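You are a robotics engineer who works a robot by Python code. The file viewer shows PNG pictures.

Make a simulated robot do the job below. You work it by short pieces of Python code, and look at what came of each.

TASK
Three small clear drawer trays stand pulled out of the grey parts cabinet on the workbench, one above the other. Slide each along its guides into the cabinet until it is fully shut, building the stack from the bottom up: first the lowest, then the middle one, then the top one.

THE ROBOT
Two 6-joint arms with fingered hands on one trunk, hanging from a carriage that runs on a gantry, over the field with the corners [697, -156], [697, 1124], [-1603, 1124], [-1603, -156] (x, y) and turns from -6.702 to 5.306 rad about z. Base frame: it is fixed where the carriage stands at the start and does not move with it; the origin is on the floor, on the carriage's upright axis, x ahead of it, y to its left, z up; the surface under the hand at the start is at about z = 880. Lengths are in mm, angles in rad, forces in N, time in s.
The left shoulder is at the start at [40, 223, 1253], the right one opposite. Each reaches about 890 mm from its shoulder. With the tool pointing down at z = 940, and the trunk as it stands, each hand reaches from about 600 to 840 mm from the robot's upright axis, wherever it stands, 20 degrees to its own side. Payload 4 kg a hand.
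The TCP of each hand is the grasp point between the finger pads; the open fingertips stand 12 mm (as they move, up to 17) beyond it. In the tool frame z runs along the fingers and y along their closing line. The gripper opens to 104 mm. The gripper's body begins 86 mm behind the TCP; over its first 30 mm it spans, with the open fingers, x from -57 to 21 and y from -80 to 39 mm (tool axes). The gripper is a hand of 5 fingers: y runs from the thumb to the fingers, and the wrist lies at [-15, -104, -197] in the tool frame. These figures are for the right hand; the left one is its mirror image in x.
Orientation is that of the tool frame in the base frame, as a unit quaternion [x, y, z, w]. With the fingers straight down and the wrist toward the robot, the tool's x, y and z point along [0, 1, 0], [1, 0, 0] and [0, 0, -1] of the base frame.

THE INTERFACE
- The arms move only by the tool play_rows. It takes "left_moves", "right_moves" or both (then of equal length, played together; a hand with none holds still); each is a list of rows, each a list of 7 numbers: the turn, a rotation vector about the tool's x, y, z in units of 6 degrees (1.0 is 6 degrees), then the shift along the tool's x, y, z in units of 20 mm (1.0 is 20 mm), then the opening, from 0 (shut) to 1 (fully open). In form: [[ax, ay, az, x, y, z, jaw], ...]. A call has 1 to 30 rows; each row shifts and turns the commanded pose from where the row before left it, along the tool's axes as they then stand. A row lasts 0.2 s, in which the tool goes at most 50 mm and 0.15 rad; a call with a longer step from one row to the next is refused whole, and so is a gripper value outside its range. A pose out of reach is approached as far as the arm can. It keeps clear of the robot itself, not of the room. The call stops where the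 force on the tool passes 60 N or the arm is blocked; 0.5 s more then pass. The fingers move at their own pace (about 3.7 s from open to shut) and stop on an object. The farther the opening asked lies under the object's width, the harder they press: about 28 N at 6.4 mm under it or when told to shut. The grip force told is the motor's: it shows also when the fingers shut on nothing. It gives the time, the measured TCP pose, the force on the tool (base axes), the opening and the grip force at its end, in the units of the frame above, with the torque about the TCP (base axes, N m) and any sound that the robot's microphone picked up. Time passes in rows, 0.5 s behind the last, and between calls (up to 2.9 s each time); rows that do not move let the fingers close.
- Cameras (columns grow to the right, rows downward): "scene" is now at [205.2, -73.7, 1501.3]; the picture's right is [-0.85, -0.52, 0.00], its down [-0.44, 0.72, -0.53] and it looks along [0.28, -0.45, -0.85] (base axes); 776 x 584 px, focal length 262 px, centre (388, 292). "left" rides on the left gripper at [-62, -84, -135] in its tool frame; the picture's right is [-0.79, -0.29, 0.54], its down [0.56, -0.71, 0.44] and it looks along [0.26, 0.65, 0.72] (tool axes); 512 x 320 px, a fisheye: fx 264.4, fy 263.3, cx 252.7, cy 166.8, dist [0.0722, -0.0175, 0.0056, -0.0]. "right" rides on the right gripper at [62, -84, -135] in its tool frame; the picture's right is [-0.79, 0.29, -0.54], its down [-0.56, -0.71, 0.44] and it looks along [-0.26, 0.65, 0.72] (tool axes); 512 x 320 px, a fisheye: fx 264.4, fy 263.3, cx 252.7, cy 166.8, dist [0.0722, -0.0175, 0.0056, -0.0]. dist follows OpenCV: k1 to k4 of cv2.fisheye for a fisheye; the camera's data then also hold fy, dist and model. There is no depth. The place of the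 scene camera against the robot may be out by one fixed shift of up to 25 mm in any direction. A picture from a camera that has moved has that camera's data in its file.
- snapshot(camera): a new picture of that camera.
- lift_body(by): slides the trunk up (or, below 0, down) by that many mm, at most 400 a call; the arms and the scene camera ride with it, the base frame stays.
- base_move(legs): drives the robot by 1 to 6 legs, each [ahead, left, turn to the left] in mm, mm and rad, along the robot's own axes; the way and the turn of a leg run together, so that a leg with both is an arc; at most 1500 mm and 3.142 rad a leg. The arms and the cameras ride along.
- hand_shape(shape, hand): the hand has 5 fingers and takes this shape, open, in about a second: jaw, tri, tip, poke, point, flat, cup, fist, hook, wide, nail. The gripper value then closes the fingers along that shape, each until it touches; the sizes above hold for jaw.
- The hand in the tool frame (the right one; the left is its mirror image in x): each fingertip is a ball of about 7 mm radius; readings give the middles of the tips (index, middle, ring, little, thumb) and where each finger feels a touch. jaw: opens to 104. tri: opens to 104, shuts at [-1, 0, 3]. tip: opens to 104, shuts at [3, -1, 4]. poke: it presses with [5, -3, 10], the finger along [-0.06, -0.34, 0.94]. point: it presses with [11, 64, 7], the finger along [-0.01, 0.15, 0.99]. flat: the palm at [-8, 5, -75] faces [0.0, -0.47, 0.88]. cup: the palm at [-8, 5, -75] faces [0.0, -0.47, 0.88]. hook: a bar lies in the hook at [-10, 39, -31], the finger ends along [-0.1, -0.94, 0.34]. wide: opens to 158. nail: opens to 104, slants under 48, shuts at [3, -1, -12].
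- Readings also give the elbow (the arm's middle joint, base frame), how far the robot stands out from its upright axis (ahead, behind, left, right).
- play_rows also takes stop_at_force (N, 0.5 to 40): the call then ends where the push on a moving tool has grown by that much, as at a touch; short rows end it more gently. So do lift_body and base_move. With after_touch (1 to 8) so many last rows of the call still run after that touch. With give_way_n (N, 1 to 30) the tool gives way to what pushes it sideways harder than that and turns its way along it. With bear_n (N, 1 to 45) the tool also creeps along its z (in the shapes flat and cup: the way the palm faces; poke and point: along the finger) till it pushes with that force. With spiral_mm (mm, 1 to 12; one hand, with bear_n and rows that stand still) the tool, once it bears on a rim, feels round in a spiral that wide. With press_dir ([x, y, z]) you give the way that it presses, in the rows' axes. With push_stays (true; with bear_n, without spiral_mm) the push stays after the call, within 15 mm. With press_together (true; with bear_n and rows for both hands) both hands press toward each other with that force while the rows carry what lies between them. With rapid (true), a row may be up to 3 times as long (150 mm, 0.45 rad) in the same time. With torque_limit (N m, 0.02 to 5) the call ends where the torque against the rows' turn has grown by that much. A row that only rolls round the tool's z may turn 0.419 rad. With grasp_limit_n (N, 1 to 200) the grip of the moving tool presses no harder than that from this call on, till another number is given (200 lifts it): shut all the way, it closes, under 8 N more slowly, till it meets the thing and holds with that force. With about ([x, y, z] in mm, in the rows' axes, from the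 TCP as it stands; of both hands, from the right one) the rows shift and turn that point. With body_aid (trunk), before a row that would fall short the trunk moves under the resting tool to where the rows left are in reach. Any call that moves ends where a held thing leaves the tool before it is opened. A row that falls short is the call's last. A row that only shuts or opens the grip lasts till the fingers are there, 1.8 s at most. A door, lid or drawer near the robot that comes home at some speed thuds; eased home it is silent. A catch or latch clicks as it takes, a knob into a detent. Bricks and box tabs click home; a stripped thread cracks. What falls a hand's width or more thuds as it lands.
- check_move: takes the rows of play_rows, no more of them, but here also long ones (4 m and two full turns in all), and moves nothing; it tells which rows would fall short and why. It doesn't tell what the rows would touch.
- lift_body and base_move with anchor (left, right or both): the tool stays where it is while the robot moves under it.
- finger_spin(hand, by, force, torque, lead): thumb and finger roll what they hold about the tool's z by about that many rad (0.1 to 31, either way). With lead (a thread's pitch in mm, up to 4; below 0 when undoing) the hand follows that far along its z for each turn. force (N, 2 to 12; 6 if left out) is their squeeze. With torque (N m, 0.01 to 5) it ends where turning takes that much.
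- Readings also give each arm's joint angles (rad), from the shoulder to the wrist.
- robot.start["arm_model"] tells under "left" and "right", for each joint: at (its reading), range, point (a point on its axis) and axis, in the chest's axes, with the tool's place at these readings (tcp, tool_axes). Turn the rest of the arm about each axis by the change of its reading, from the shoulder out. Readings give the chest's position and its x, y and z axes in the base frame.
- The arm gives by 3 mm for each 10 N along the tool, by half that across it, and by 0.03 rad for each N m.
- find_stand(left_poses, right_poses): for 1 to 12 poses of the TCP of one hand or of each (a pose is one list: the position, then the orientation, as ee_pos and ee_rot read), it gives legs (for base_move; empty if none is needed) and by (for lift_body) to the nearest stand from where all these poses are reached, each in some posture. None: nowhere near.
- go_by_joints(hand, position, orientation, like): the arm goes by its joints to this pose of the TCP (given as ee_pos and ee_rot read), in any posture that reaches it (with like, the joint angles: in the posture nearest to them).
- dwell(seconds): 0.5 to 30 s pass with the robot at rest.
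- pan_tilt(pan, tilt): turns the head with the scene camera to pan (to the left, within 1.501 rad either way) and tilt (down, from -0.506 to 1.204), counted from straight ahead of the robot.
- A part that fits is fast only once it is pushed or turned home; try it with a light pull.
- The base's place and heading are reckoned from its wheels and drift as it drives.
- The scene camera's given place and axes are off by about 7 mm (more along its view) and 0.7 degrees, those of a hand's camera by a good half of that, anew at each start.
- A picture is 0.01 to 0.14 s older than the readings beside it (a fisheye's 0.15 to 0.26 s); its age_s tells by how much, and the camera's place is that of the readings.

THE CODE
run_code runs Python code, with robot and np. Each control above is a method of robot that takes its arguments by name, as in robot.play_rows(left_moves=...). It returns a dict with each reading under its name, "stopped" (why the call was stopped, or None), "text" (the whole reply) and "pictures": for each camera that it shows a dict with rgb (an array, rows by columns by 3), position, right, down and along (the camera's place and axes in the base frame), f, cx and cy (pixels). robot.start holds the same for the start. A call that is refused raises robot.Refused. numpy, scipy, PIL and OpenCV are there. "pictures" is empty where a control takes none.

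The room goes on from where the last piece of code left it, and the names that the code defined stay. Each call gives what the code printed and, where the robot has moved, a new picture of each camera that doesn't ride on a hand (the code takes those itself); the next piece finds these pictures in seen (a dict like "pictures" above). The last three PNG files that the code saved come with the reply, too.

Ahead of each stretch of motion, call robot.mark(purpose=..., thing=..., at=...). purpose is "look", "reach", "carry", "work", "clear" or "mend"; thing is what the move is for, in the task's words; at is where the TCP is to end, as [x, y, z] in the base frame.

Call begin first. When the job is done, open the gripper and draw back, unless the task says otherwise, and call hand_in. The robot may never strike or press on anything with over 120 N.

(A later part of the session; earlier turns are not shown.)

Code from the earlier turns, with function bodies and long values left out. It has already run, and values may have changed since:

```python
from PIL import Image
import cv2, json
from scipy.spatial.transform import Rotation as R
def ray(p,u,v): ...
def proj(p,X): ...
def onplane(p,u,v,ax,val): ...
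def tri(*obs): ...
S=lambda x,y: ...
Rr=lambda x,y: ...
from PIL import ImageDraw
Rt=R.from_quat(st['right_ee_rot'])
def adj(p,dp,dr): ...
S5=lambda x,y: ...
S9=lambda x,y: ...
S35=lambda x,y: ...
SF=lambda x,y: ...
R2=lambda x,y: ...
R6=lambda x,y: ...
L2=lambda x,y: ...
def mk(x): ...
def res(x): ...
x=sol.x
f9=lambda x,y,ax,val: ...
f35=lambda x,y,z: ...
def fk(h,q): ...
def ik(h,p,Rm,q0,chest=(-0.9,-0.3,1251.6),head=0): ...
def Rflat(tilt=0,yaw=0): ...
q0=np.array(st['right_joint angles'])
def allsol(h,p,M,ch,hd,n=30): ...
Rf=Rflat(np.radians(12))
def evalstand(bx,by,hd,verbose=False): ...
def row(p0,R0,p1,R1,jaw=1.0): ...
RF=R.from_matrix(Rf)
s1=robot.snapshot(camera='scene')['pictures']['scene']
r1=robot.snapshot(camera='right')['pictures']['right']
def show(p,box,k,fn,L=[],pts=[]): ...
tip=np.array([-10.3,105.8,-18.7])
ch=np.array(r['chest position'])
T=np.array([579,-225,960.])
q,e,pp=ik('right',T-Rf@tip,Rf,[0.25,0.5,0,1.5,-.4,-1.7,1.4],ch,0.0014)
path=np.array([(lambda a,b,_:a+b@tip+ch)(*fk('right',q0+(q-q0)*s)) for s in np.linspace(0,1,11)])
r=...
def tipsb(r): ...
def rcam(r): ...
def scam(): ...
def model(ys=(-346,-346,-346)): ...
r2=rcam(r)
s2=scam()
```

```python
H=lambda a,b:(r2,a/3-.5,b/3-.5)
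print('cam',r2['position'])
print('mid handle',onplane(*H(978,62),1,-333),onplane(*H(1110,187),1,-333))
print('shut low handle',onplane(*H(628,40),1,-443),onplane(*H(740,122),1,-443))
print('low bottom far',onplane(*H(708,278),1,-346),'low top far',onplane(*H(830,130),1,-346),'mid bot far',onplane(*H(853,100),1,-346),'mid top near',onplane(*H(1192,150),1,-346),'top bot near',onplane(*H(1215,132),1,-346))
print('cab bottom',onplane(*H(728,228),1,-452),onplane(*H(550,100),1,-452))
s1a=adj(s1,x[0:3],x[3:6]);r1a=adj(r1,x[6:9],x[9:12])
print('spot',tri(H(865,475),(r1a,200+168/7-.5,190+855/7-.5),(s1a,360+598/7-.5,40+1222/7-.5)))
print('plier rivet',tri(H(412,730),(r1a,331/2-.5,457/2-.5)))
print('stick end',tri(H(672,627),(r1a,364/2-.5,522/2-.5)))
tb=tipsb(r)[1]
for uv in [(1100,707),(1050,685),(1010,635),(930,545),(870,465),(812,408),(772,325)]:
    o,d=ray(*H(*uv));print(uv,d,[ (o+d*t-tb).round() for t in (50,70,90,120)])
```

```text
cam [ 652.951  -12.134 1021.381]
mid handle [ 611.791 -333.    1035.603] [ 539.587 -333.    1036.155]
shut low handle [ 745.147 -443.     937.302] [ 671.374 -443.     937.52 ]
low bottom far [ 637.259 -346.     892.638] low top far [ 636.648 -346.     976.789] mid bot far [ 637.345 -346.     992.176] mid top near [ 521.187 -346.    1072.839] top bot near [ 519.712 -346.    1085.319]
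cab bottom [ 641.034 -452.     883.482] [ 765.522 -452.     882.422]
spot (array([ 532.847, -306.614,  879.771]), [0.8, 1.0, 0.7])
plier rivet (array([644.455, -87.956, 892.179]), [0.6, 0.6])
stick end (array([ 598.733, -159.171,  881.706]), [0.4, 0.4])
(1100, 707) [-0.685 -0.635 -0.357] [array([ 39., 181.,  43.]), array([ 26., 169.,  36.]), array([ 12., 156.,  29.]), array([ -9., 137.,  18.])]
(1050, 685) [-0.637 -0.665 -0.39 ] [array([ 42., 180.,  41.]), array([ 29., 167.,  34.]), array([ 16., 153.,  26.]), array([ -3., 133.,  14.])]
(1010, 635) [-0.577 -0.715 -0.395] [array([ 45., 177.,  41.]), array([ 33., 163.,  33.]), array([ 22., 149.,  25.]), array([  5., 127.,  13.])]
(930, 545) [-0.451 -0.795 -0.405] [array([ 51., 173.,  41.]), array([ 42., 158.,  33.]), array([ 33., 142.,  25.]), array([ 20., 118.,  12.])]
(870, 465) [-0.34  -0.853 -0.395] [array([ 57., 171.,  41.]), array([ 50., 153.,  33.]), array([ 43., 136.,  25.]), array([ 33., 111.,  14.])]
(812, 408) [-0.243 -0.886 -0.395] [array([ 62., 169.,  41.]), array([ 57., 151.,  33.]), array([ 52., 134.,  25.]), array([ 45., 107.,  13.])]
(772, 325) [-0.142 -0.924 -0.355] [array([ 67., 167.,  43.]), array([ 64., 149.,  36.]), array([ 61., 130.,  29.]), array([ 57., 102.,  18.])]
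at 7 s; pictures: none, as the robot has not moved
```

```python
def rows_through(pts,start):
    out=[];p=np.array(start,float)
    for q_ in pts:
        out.append([0,0,0]+[float(v) for v in RF.inv().apply(np.array(q_)-p)/20]+[1.0]);p=np.array(q_,float)
    return out
def bez(P_,n,ease=True):
    P_=np.array(P_,float)
    def B(t):
        Q=P_.copy()
        while len(Q)>1:Q=Q[:-1]*(1-t)+Q[1:]*t
        return Q[0]
    D=np.array([B(t) for t in np.linspace(0,1,300)]);s=np.r_[0,np.cumsum(np.linalg.norm(np.diff(D,axis=0),axis=1))]
    u=np.linspace(0,1,n+1)[1:];u=0.3*u+0.7*u*u*(3-2*u) if ease else u
    return np.array([np.interp(u*s[-1],s,D[:,k]) for k in range(3)]).T
tcp=lambda T:[float(v) for v in np.array(T)-Rf@tip]
def brief(r):
    print('stopped',r['stopped'],'tip',tipsb(r)[1],'F',r['right_contact_force'],'M',r['right_moment'],'q',r['right_joint angles'],'elbow',r['right_elbow'])
    print([l for l in r['text'].split('\n') if not l.startswith(('left_','trunk','robot x','stands','chest','head','right_joint','right_elbow','right_moment','right_contact'))])
cur=tipsb(r)[1]
A=[577,-328,911]
rows=rows_through(bez([cur,[578,-255,935],[577,-290,911],A],6),cur)
ys=list(np.linspace(-328,-441,15)[1:])+list(np.linspace(-441,-463,15)[1:])
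push=rows_through([[577,y,911] for y in ys],A)
c=robot.check_move(right_moves=rows+rows_through([[577,-463,911]],A))['text'];print(c)
assert 'fall short' not in c
robot.mark(purpose="reach",thing="lowest drawer tray",at=tcp(A))
r=robot.play_rows(right_moves=rows);brief(r)
assert r['stopped'] is None and np.linalg.norm(tipsb(r)[1]-A)<5
show(rcam(r),(0,0,512,320),2,'c.png',model())
robot.mark(purpose="work",thing="lowest drawer tray",at=tcp([577,-453,911]))
r=robot.play_rows(right_moves=push,stop_at_force=8);brief(r)
r3=rcam(r);s3=scam()
show(s3,(360,40,560,290),5,'a.png');show(r3,(0,0,512,320),3,'b.png',model((-458,-346,-346)))
```

```text
every row is in reach
right fingertips at the last pose, as now bent (base frame): [[602.0, -450.0, 909.0], [577.0, -463.0, 911.0], [552.0, -453.0, 913.0], [528.0, -427.0, 915.0], [628.0, -407.0, 924.0]]
stopped None tip [ 577.933 -329.06   911.444] F [0.2, -0.5, -1.2] M [0.01, 0.01, 0.02] q [0.255, 0.627, 0.0, 1.3, -0.311, -1.468, 1.445] elbow [276.8, 24.0, 989.9]
['time_s: 8.9', 'right_ee_pos: [588.1, -232.6, 864.1]', 'right_ee_rot: [0.99, 0.0, -0.002, 0.14]', 'right_width: 0.0', 'right_finger_force: 0.1', 'right_shape: flat', 'right_fingertips: [[15.0, 92.8, -21.2], [-10.3, 105.8, -18.7], [-35.1, 97.4, -24.6], [-58.8, 73.0, -34.6], [40.3, 55.0, -46.6]]', "right joints allow a turn about the tool's z of: [1.222, -2.793]"]
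stopped stopped in row 21 (right hand): the force on the tool changed by as much as was asked; the commanded pose now lies on the row's line, as far along as the tool got tip [ 575.964 -444.665  910.932] F [0.1, 4.0, 0.2] M [-0.21, -0.02, -0.04] q [0.48, 0.723, 0.0, 0.803, -0.297, -1.108, 1.386] elbow [325.4, 0.2, 1037.8]
['time_s: 15.3', 'right_ee_pos: [586.2, -349.3, 863.0]', 'right_ee_rot: [0.989, -0.001, -0.001, 0.147]', 'right_width: 0.0', 'right_finger_force: 0.1', 'right_shape: flat', 'right_fingertips: [[15.0, 92.8, -21.2], [-10.1, 105.2, -18.1], [-35.1, 97.4, -24.6], [-59.1, 72.7, -33.2], [40.3, 55.0, -46.6]]', 'right_touch: [-, [-9.4, 113.3, -16.2], -, -, -]', "right joints allow a turn about the tool's z of: [0.349, -1.745]", 'heard: click', "stopped in row 21 (right hand): the force on the tool changed by as much as was asked; the commanded pose now lies on the row's line, as far along as the tool got"]
at 15 s; pictures: scene, c.png, a.png, b.png
```

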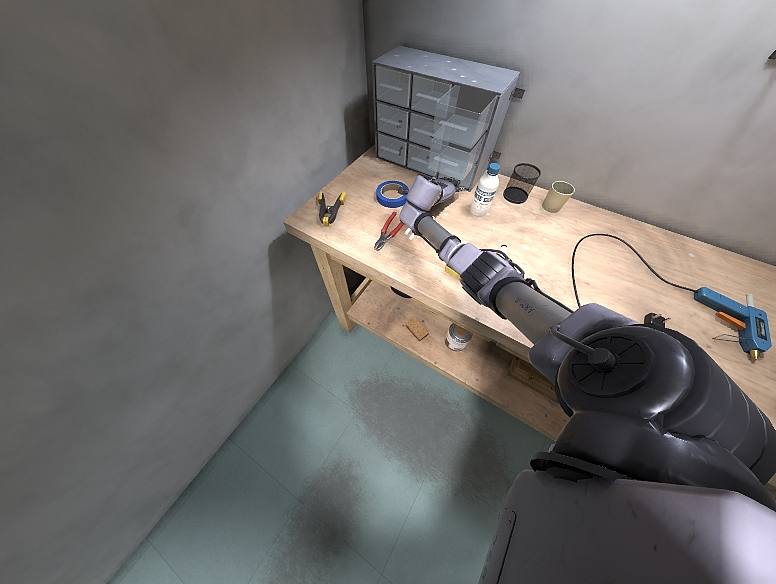

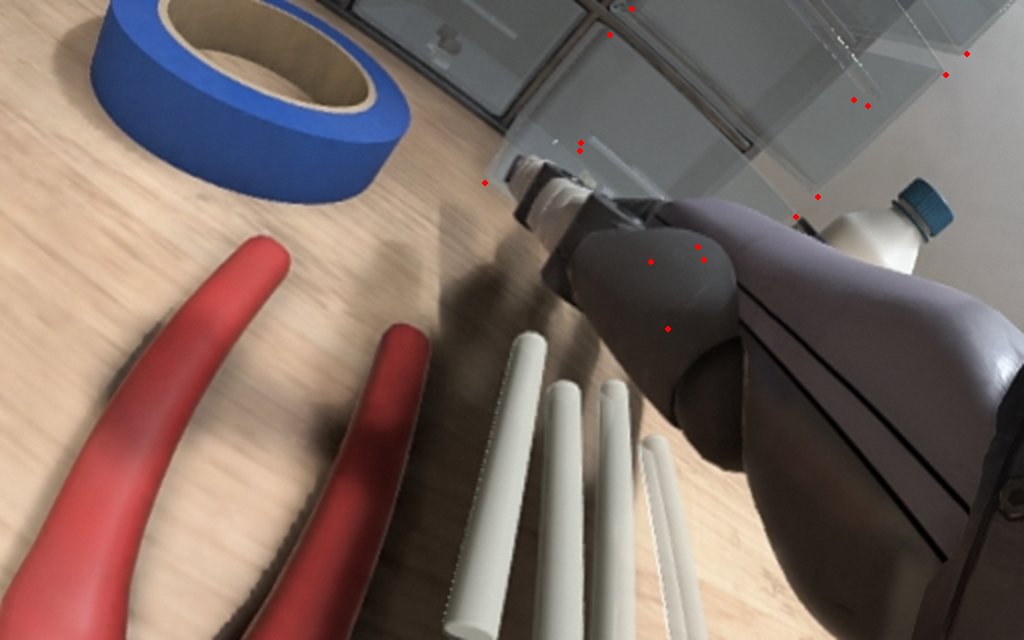

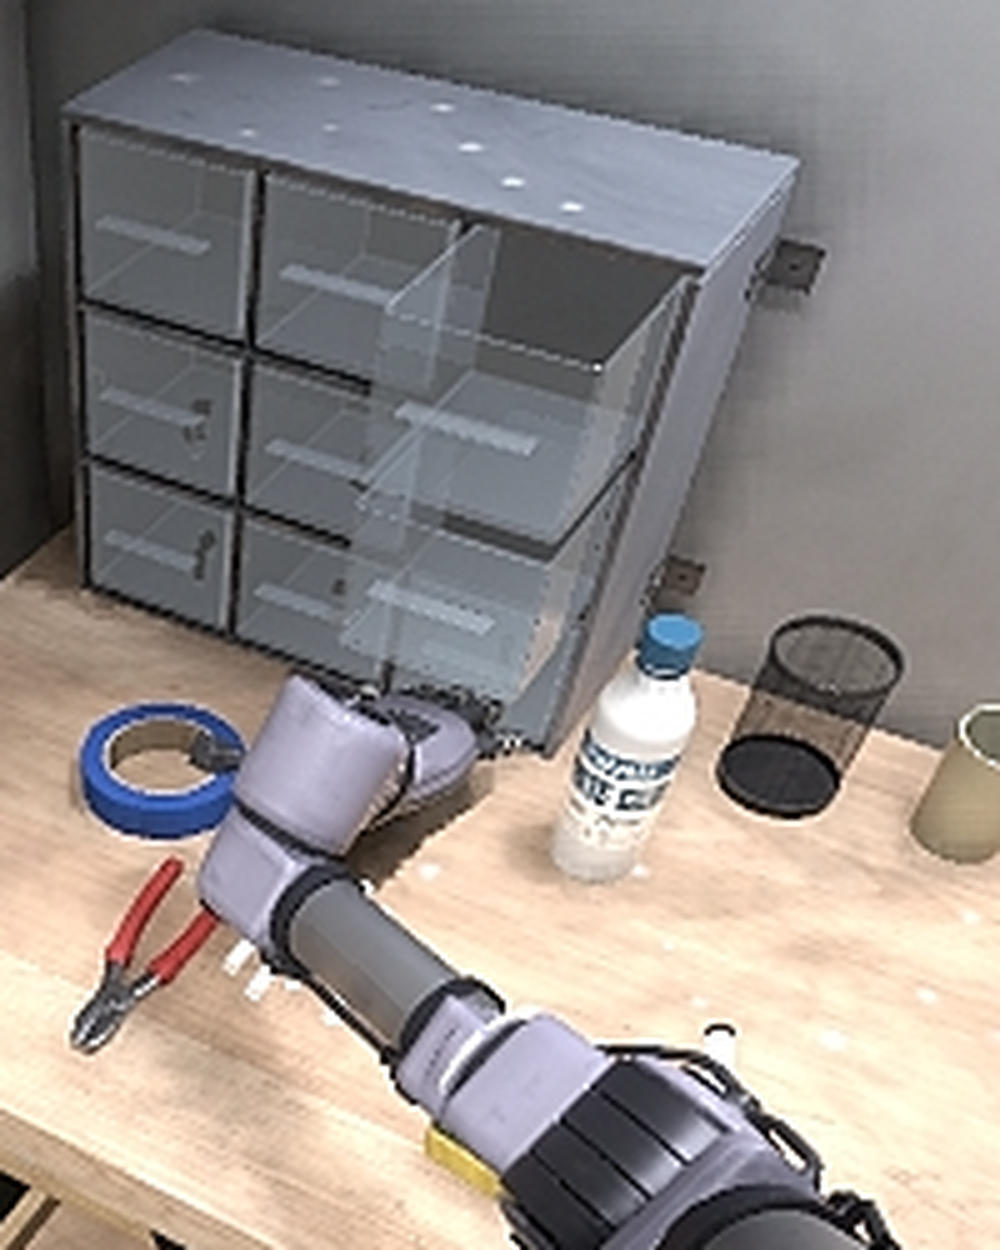

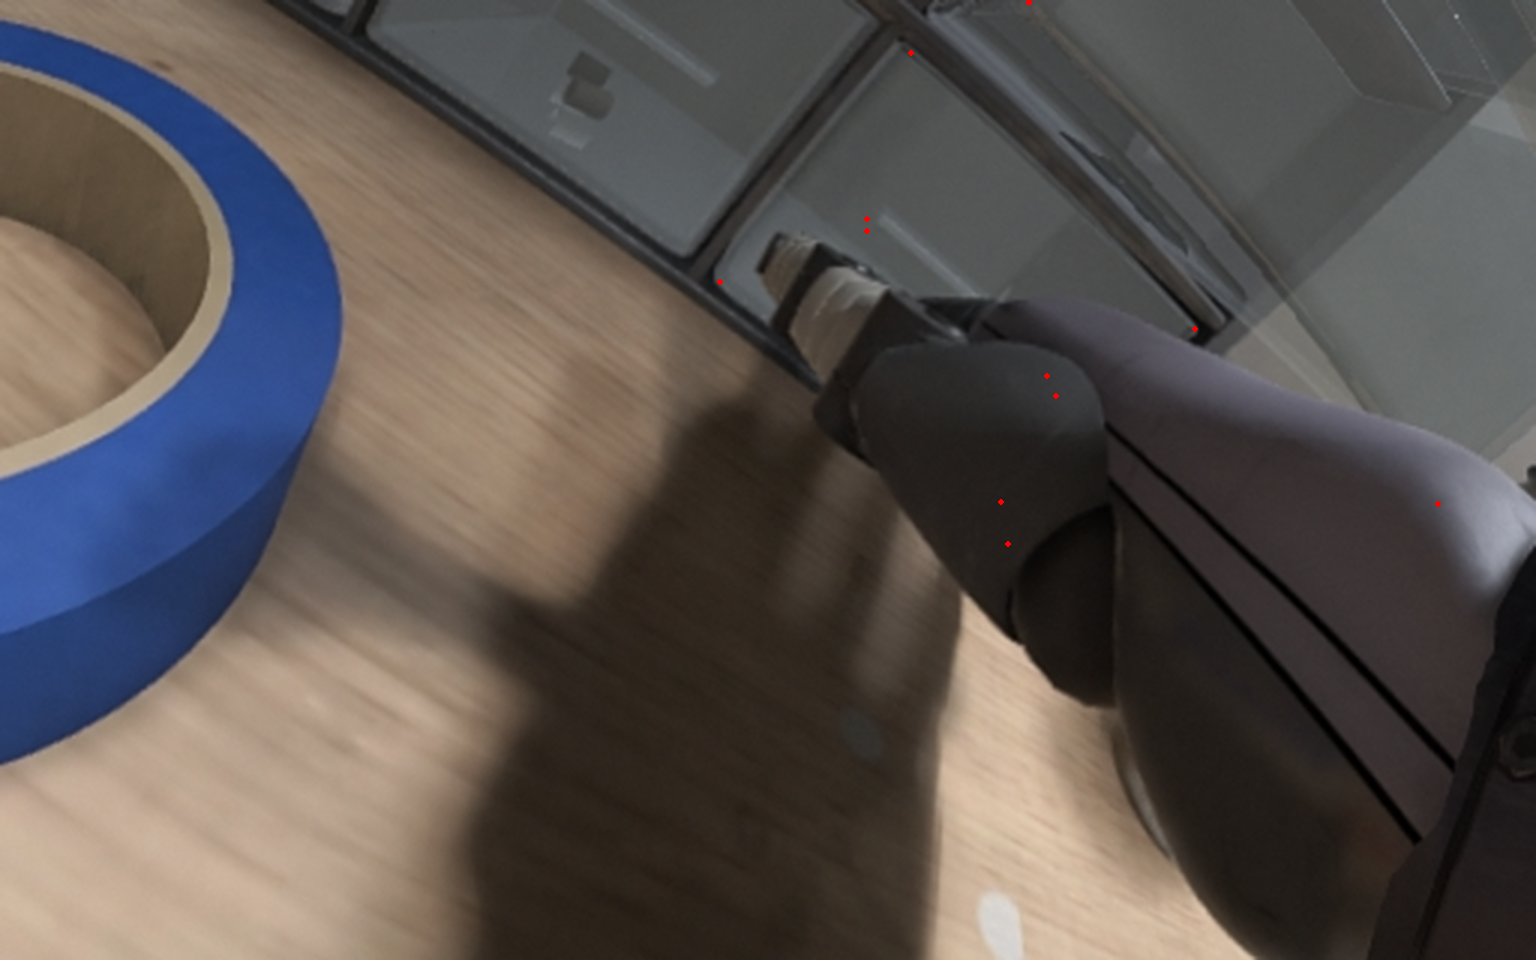

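```python
def projN(p,X):
    d=X-p['position'];c=np.stack([d@p['right'],d@p['down'],d@p['along']],-1)
    if p.get('model')=='fisheye':
        rr=np.hypot(c[...,0],c[...,1]);th=np.arctan2(rr,c[...,2]);k=p['dist'];td=th*(1+k[0]*th**2+k[1]*th**4+k[2]*th**6)
        return p['cx']+p['f']*td*c[...,0]/rr,p['cy']+p['fy']*td*c[...,1]/rr
    return p['cx']+p['f']*c[...,0]/c[...,2],p['cy']+p['f']*c[...,1]/c[...,2]
def rect(p,fn,y=-453,xr=(790,490),zr=(1010,865),k=5,gain=1.8):
    xs=np.arange(xr[0],xr[1],-1/k);zs=np.arange(zr[0],zr[1],-1/k);XX,ZZ=np.meshgrid(xs,zs)
    u,v=projN(p,np.stack([XX,np.full_like(XX,y),ZZ],-1))
    o=cv2.remap(p['rgb'],u.astype('f4'),v.astype('f4'),cv2.INTER_CUBIC)
    Image.fromarray(np.clip(o*gain,0,255).astype('u1')).save(fn)
rect(r3,'a.png');rect(s3,'b.png',xr=(920,480),zr=(1200,860),k=3,gain=1.3)
print(np.array(r['right_ee_pos'])+R.from_quat(r['right_ee_rot']).apply([-9.4,113.3,-16.2]))
r_low=r
```

```text
[ 576.646 -452.969  911.468]
at 15 s; pictures: a.png, b.png
```

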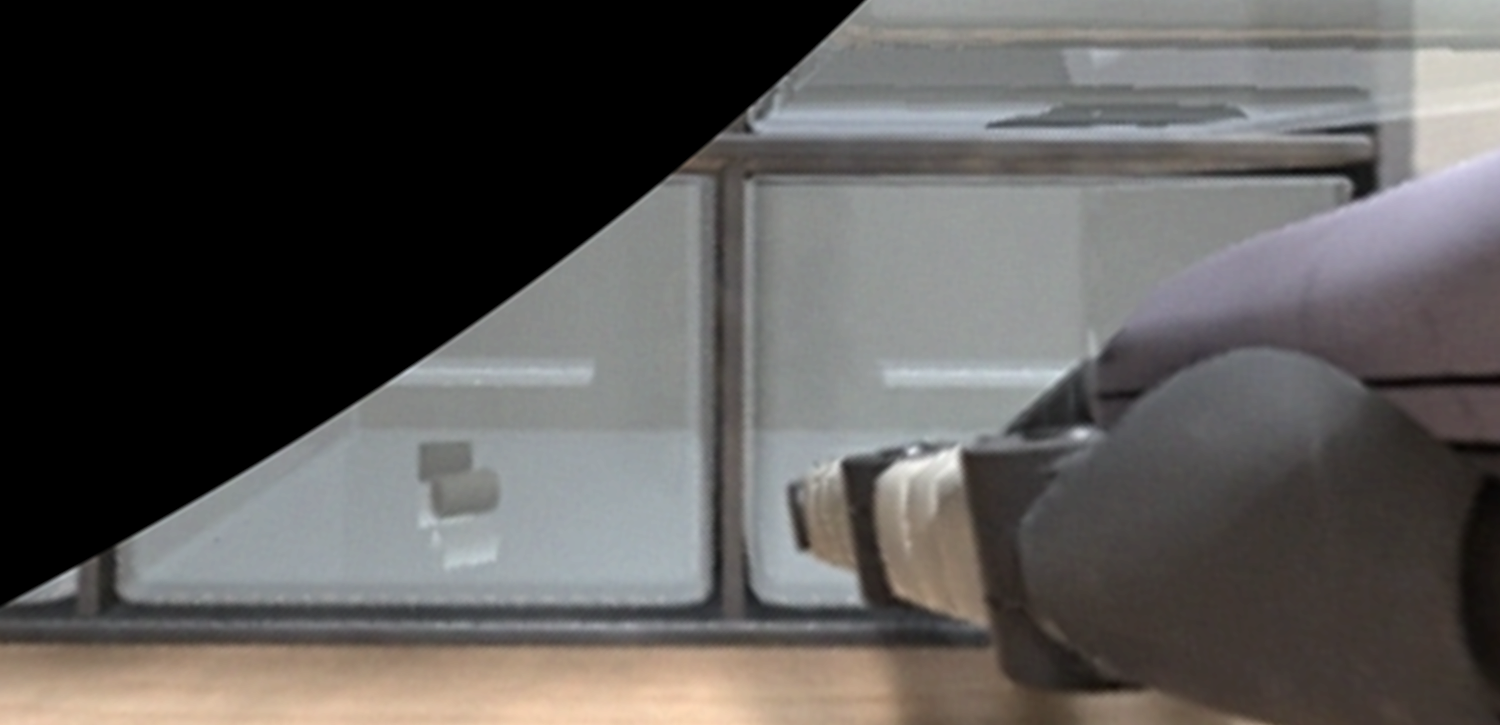

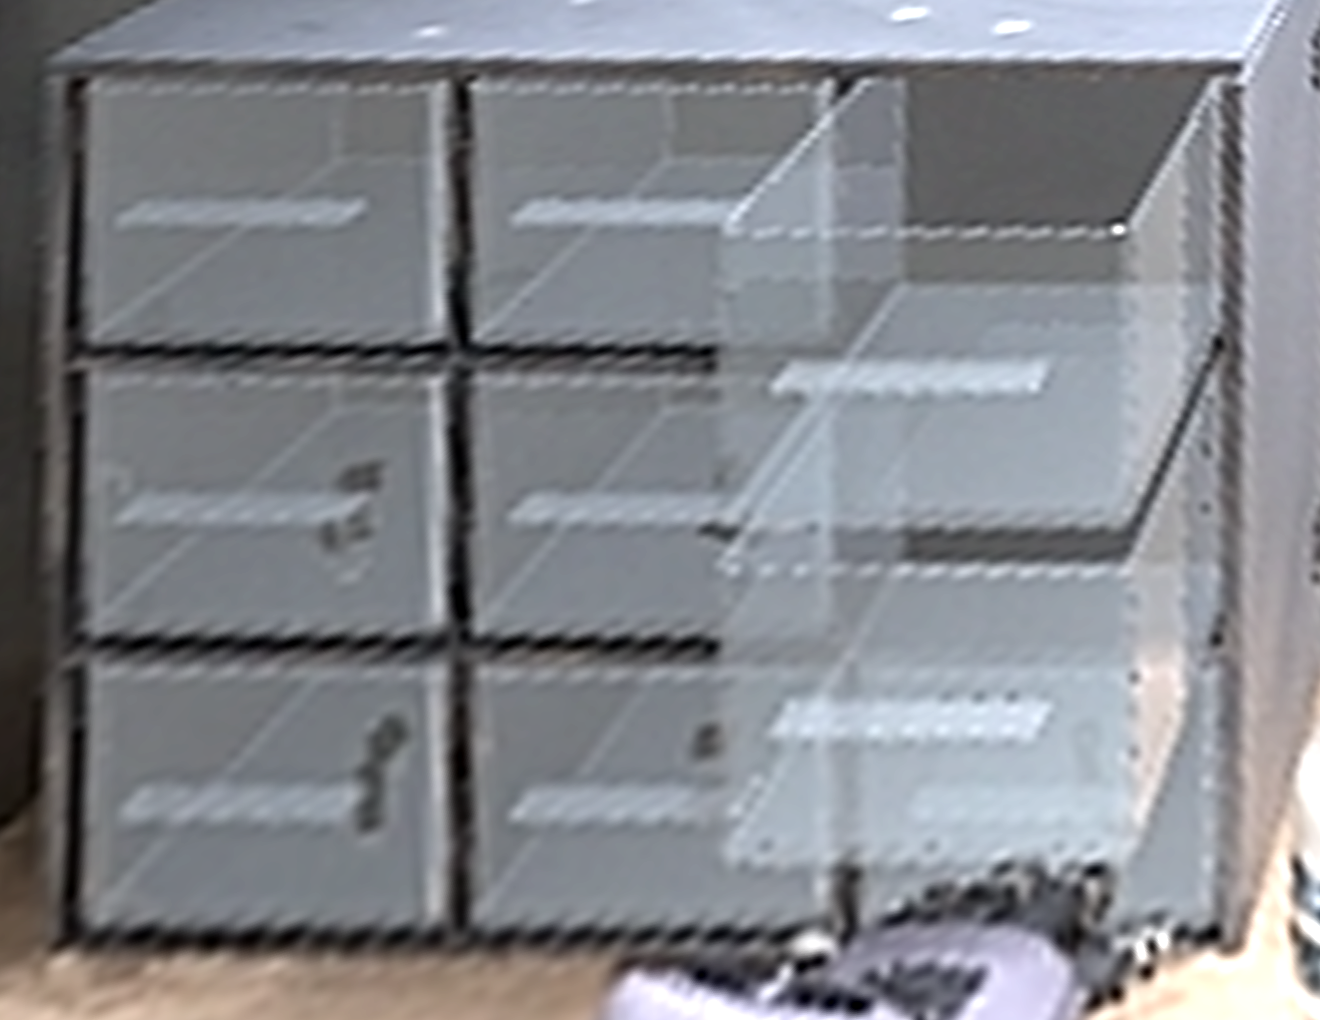

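```python
def next_tray(z0,z1,name):
    global r
    cur=np.array([577,tipsb(r)[1][1]-1.5,z0]);A=[577,-323,z1]
    path=bez([cur,[577,-345,z0],[577,-300,z0+5],[577,-298,z1-8],A],10);print(path.round())
    rows=rows_through(path,cur)
    c=robot.check_move(right_moves=rows+rows_through([[577,-457,z1]],A))['text'];print(c)
    assert 'fall short' not in c
    robot.mark(purpose="reach",thing=name,at=tcp(A))
    r=robot.play_rows(right_moves=rows);brief(r)
    now=tipsb(r)[1]
    assert r['stopped'] is None and np.linalg.norm(now-A)<6
    show(rcam(r),(0,0,512,320),2,'c.png')
    ys=list(np.linspace(now[1],-437,15)[1:])+list(np.linspace(-437,-457,14)[1:])
    robot.mark(purpose="work",thing=name,at=tcp([577,-446,z1]))
    r=robot.play_rows(right_moves=rows_through([[now[0],y,now[2]] for y in ys],now),stop_at_force=8);brief(r)
next_tray(911,1009,"middle drawer tray")
r4=rcam(r);s4=scam()
rect(r4,'a.png',zr=(1108,940));rect(s4,'b.png',xr=(920,480),zr=(1200,860),k=3,gain=1.3)
```

```text
[[ 577. -436.  911.]
 [ 577. -419.  911.]
 [ 577. -396.  912.]
 [ 577. -370.  916.]
 [ 577. -344.  924.]
 [ 577. -322.  941.]
 [ 577. -311.  964.]
 [ 577. -310.  986.]
 [ 577. -315. 1003.]
 [ 577. -323. 1009.]]
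every row is in reach
right fingertips at the last pose, as now bent (base frame): [[602.0, -445.0, 1008.0], [577.0, -457.0, 1008.0], [552.0, -448.0, 1012.0], [528.0, -422.0, 1014.0], [628.0, -402.0, 1023.0]]
stopped None tip [ 578.022 -324.415 1010.789] F [0.2, -0.8, 0.5] M [0.03, -0.03, -0.01] q [0.311, 0.728, 0.0, 1.504, -0.22, -1.691, 1.337] elbow [286.9, -2.4, 1018.4]
['time_s: 17.9', 'right_ee_pos: [588.6, -228.1, 962.4]', 'right_ee_rot: [0.99, -0.002, 0.001, 0.14]', 'right_width: 0.0', 'right_finger_force: 0.0', 'right_shape: flat', 'right_fingertips: [[15.0, 92.8, -21.2], [-10.1, 106.0, -19.8], [-35.1, 97.4, -24.6], [-59.1, 72.7, -33.2], [40.3, 55.0, -46.6]]', "right joints allow a turn about the tool's z of: [1.047, -0.698]"]
stopped stopped in row 23 (right hand): the force on the tool changed by as much as was asked; the commanded pose now lies on the row's line, as far along as the tool got tip [ 576.315 -444.776 1011.098] F [-0.5, 3.5, -0.8] M [-0.17, -0.05, -0.08] q [0.478, 0.831, 0.0, 1.065, -0.166, -1.351, 1.264] elbow [313.2, -30.2, 1062.6]
['time_s: 24.7', 'right_ee_pos: [588.0, -349.2, 962.6]', 'right_ee_rot: [0.989, -0.005, 0.001, 0.148]', 'right_width: 0.0', 'right_finger_force: 0.1', 'right_shape: flat', 'right_fingertips: [[15.0, 92.8, -21.2], [-10.6, 105.7, -18.4], [-35.1, 97.4, -24.6], [-59.2, 70.9, -33.4], [40.3, 55.0, -46.6]]', 'right_touch: [-, [-7.6, 113.4, -17.8], -, -, -]', "right joints allow a turn about the tool's z of: [0.698, -1.92]", 'heard: click', "stopped in row 23 (right hand): the force on the tool changed by as much as was asked; the commanded pose now lies on the row's line, as far along as the tool got"]
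at 25 s; pictures: scene, c.png, a.png, b.png
```

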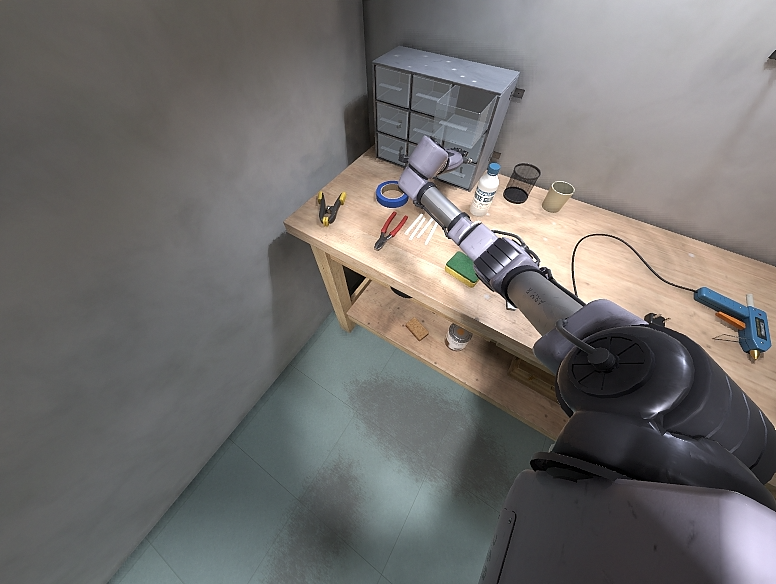

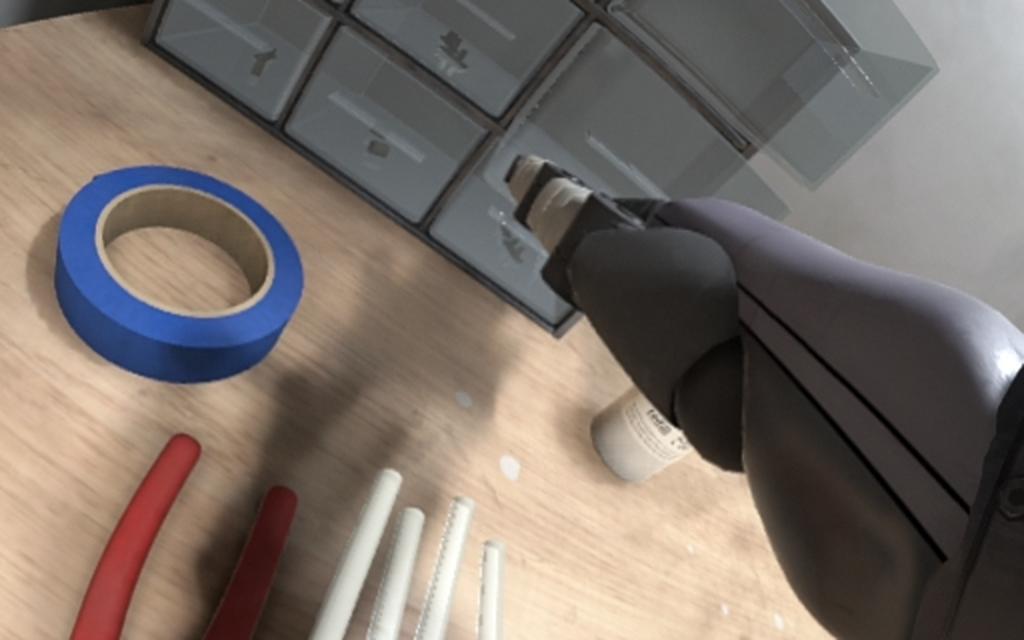

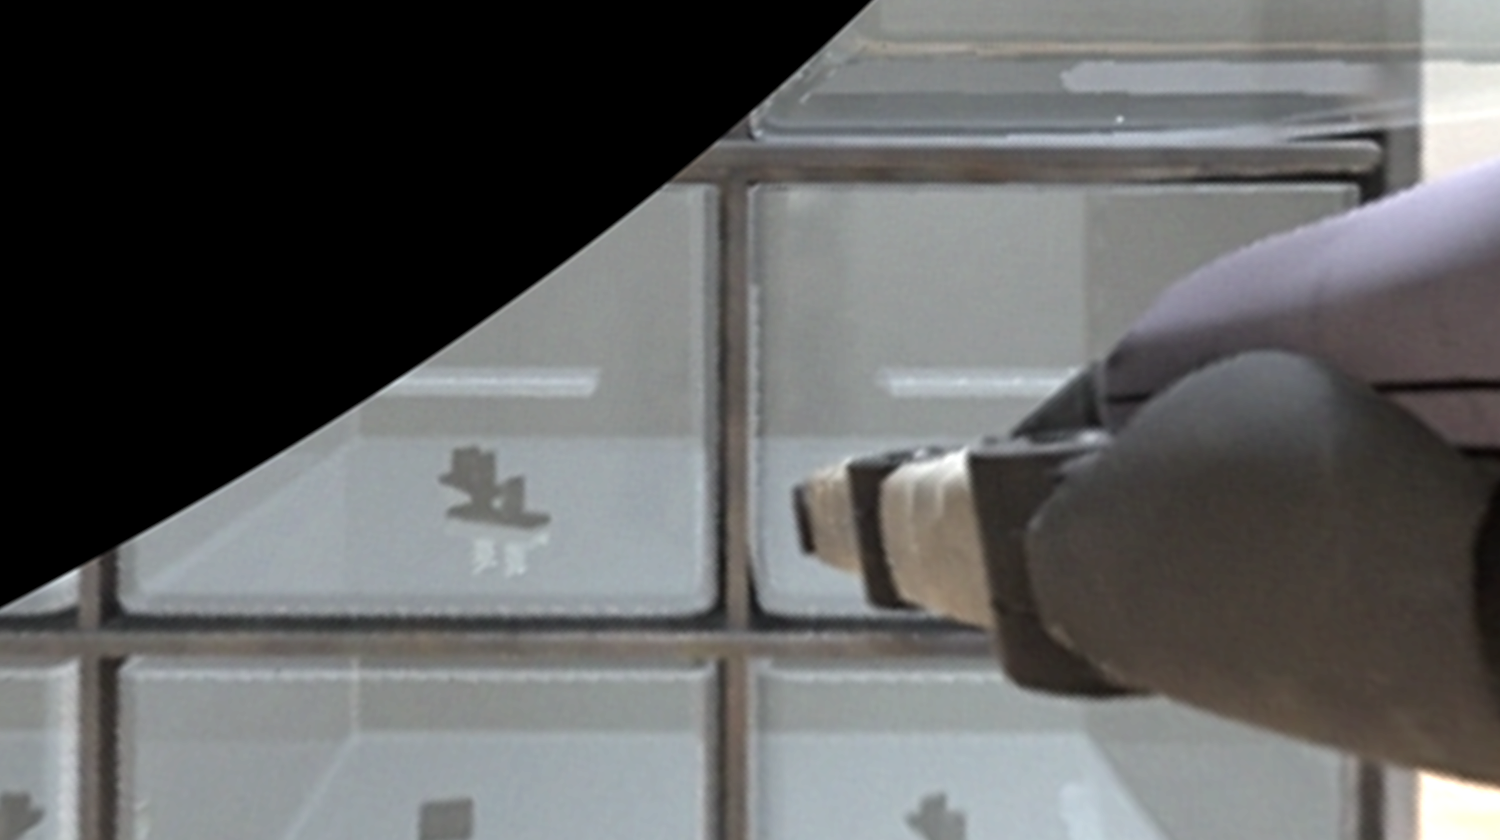

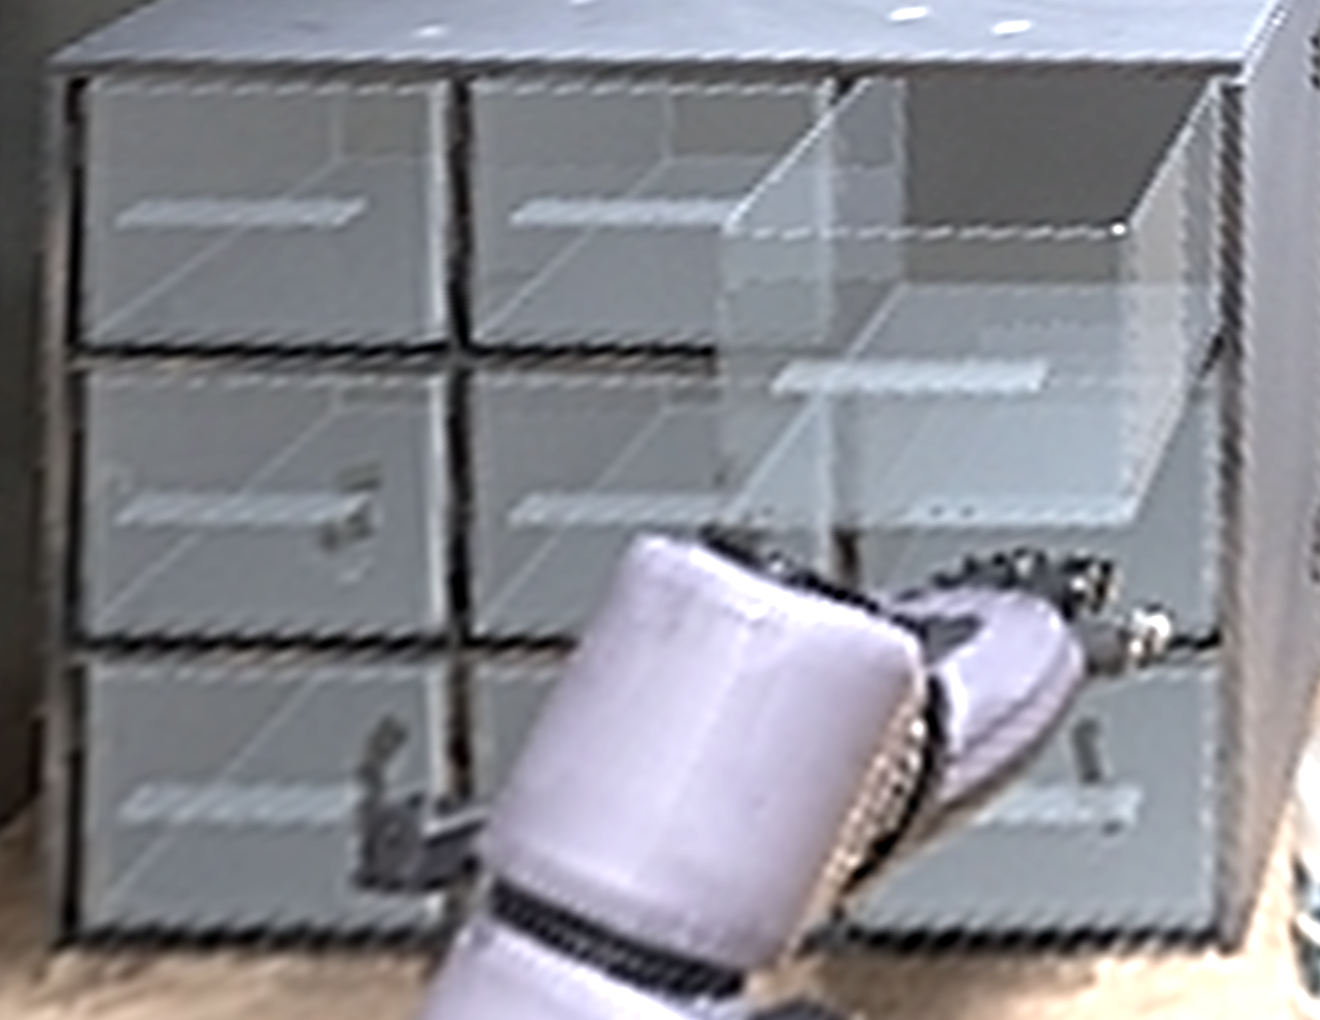

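```python
next_tray(1009,1106,"top drawer tray")
r5=rcam(r);s5=scam()
rect(r5,'a.png',zr=(1206,1030));rect(s5,'b.png',xr=(920,480),zr=(1200,860),k=3,gain=1.3)
```

```text
[[ 577. -436. 1009.]
 [ 577. -419. 1009.]
 [ 577. -396. 1010.]
 [ 577. -371. 1013.]
 [ 577. -344. 1022.]
 [ 577. -322. 1038.]
 [ 577. -311. 1061.]
 [ 577. -310. 1083.]
 [ 577. -315. 1100.]
 [ 577. -323. 1106.]]
every row is in reach
right fingertips at the last pose, as now bent (base frame): [[602.0, -444.0, 1105.0], [577.0, -456.0, 1106.0], [552.0, -447.0, 1109.0], [528.0, -421.0, 1111.0], [628.0, -401.0, 1120.0]]
stopped None tip [ 577.974 -323.437 1106.46 ] F [-1.1, 0.2, 1.0] M [-0.01, 0.0, 0.01] q [0.456, 0.805, 0.0, 1.595, -0.173, -1.864, 1.19] elbow [311.1, -21.6, 1050.0]
['time_s: 27.2', 'right_ee_pos: [587.6, -226.6, 1058.2]', 'right_ee_rot: [0.99, 0.001, -0.001, 0.14]', 'right_width: 0.0', 'right_finger_force: 0.1', 'right_shape: flat', 'right_fingertips: [[14.6, 93.6, -20.9], [-9.9, 106.4, -19.5], [-35.1, 97.4, -24.6], [-58.6, 72.9, -33.0], [40.3, 55.0, -46.6]]', "right joints allow a turn about the tool's z of: [0.524, -0.524]"]
stopped stopped in row 23 (right hand): the force on the tool changed by as much as was asked; the commanded pose now lies on the row's line, as far along as the tool got tip [ 577.061 -445.287 1110.142] F [-0.3, 3.6, 0.7] M [-0.2, -0.01, -0.04] q [0.604, 0.904, 0.0, 1.173, -0.12, -1.52, 1.114] elbow [324.5, -43.5, 1094.5]
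['time_s: 33.9', 'right_ee_pos: [587.2, -349.4, 1060.9]', 'right_ee_rot: [0.989, -0.002, -0.001, 0.147]', 'right_width: 0.0', 'right_finger_force: 0.0', 'right_shape: flat', 'right_fingertips: [[14.5, 92.9, -21.0], [-9.8, 106.1, -19.2], [-35.1, 97.4, -24.6], [-58.6, 72.9, -33.0], [40.3, 55.0, -46.6]]', 'right_touch: [-, [-9.4, 114.0, -18.0], -, -, -]', "right joints allow a turn about the tool's z of: [0.873, -0.698]", 'heard: click', "stopped in row 23 (right hand): the force on the tool changed by as much as was asked; the commanded pose now lies on the row's line, as far along as the tool got"]
at 34 s; pictures: scene, c.png, a.png, b.png
```

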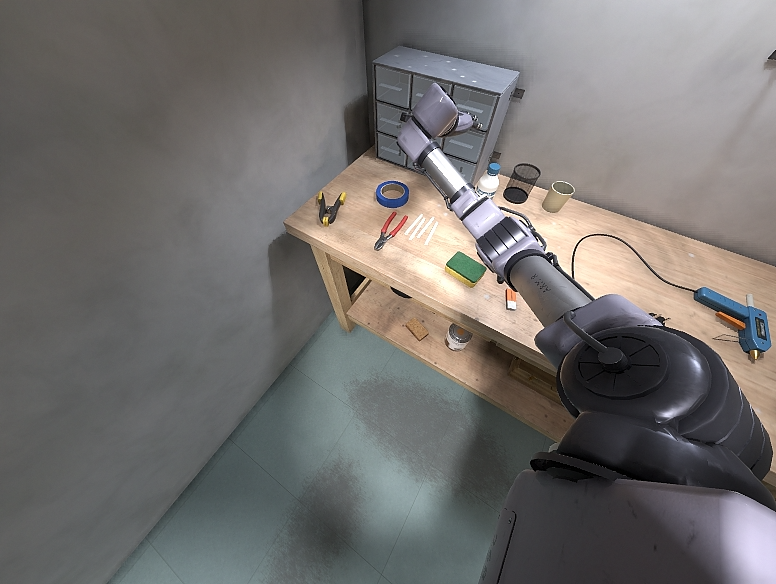

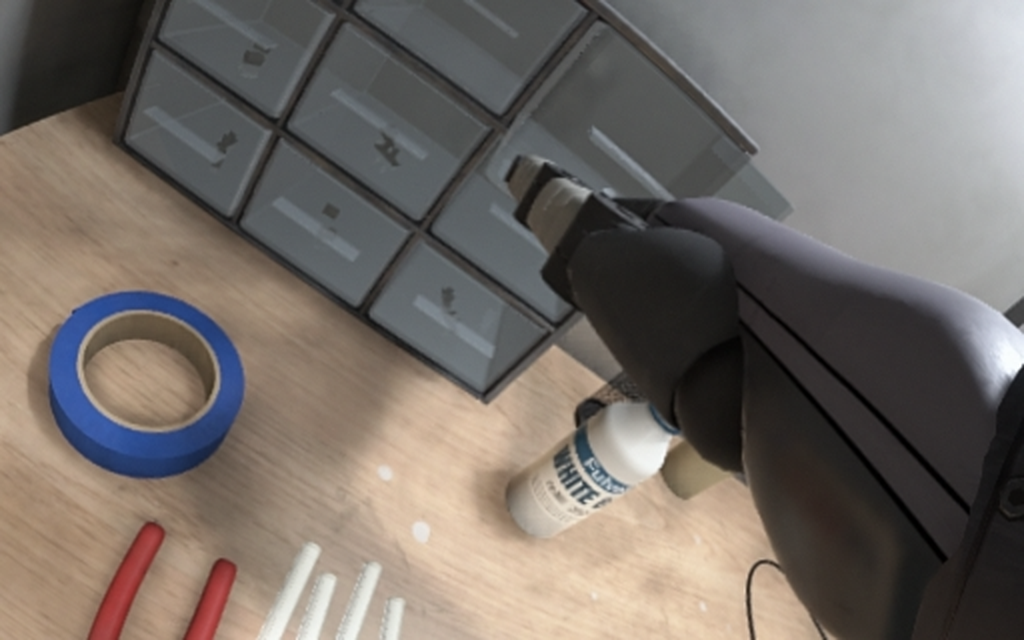

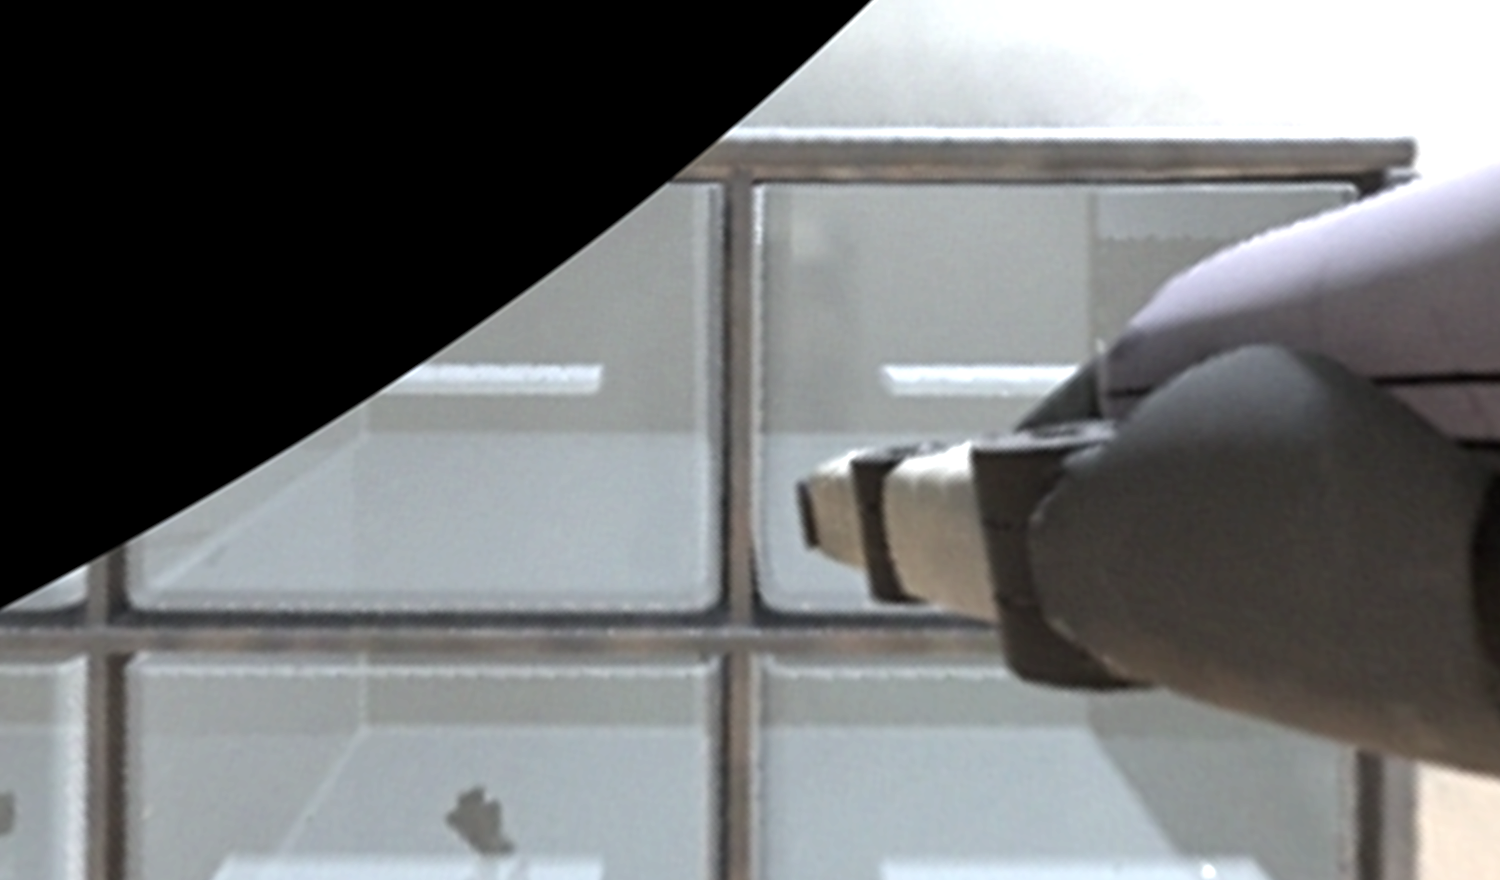

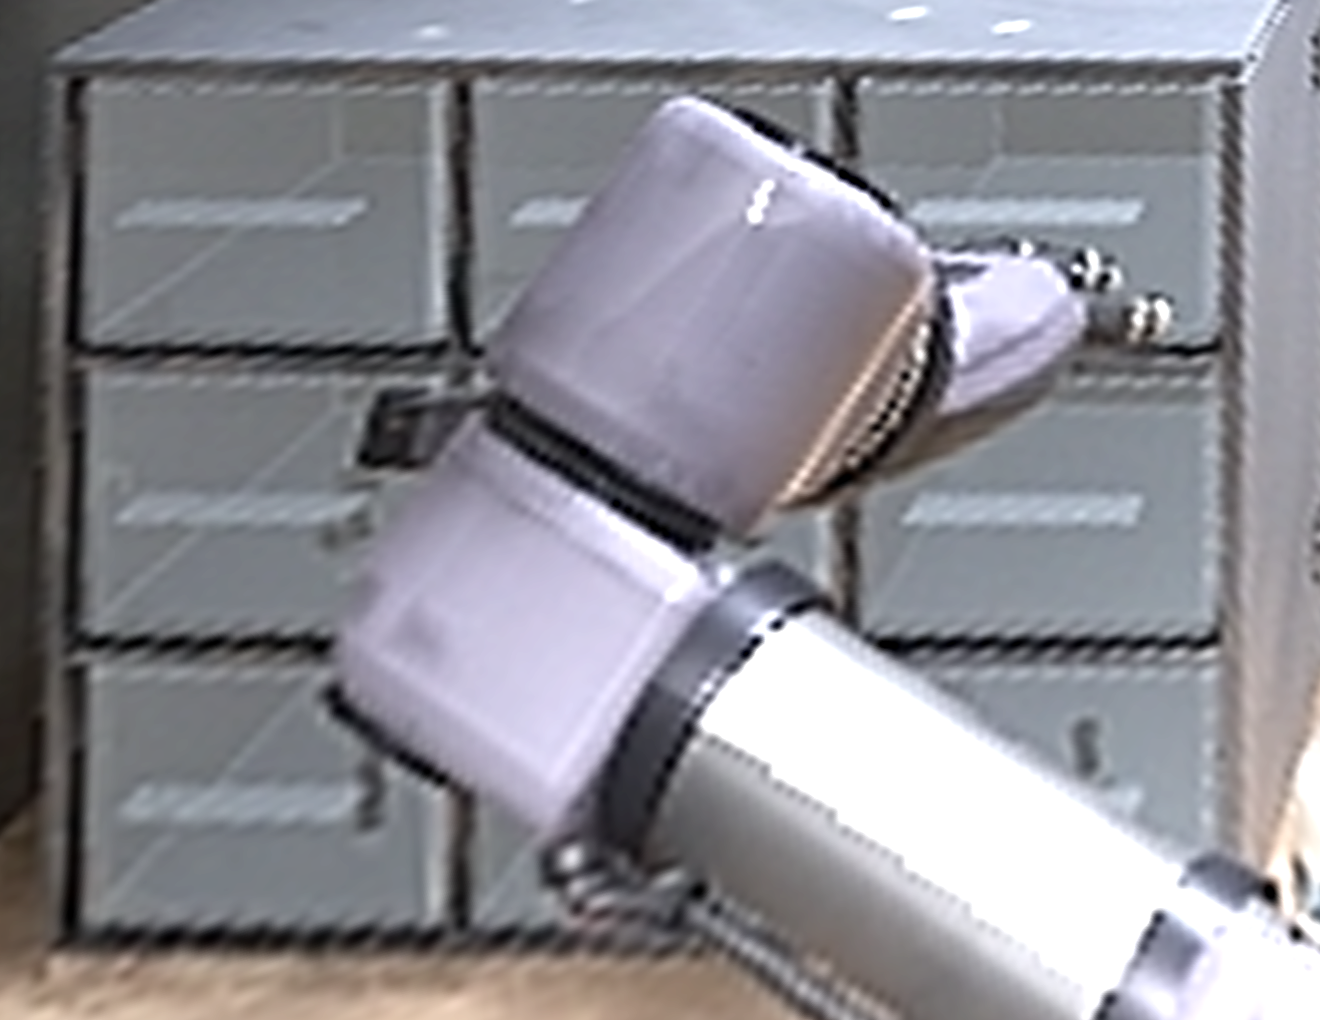

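```python
cur=tipsb(r)[1];E=[610,-240,1060]
print(ik('right',tcp(E),Rf,r['right_joint angles'],np.array(r['chest position']))[:2])
rows=rows_through(bez([cur,[577,-370,1108],E],8),cur)
c=robot.check_move(right_moves=rows)['text'];print(c);assert 'fall short' not in c
robot.mark(purpose="clear",thing="top drawer tray",at=tcp(E))
r=robot.play_rows(right_moves=rows);brief(r)
r6=rcam(r);s6=scam()
rect(r6,'a.png',xr=(920,480),zr=(1200,860),k=3);rect(s6,'b.png',xr=(920,480),zr=(1200,860),k=3,gain=1.3)
Image.fromarray(np.hstack([s1['rgb'][40:320,280:600],s6['rgb'][40:320,280:600]])).resize((1600,700),Image.LANCZOS).save('c.png')
```

```text
(array([ 0.487,  0.513,  0.   ,  1.586, -0.474, -1.869,  1.163]), np.float64(6.85891269855313e-13))
every row is in reach
right fingertips at the last pose, as now bent (base frame): [[635.0, -228.0, 1056.0], [610.0, -241.0, 1058.0], [585.0, -231.0, 1060.0], [561.0, -205.0, 1062.0], [661.0, -185.0, 1071.0]]
stopped None tip [ 609.816 -240.564 1059.649] F [-0.5, -0.5, -0.7] M [0.02, -0.01, 0.02] q [0.487, 0.508, 0.0, 1.581, -0.482, -1.866, 1.168] elbow [344.7, 59.6, 1002.8]
['time_s: 35.9', 'right_ee_pos: [620.1, -144.2, 1010.7]', 'right_ee_rot: [0.99, -0.003, 0.001, 0.142]', 'right_width: 0.0', 'right_finger_force: 0.1', 'right_shape: flat', 'right_fingertips: [[14.5, 92.9, -21.0], [-9.6, 106.3, -19.9], [-35.1, 97.4, -24.6], [-59.2, 72.9, -34.7], [40.3, 55.0, -46.6]]', "right joints allow a turn about the tool's z of: [0.349, -1.222]"]
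at 36 s; pictures: scene, a.png, b.png, c.png
```

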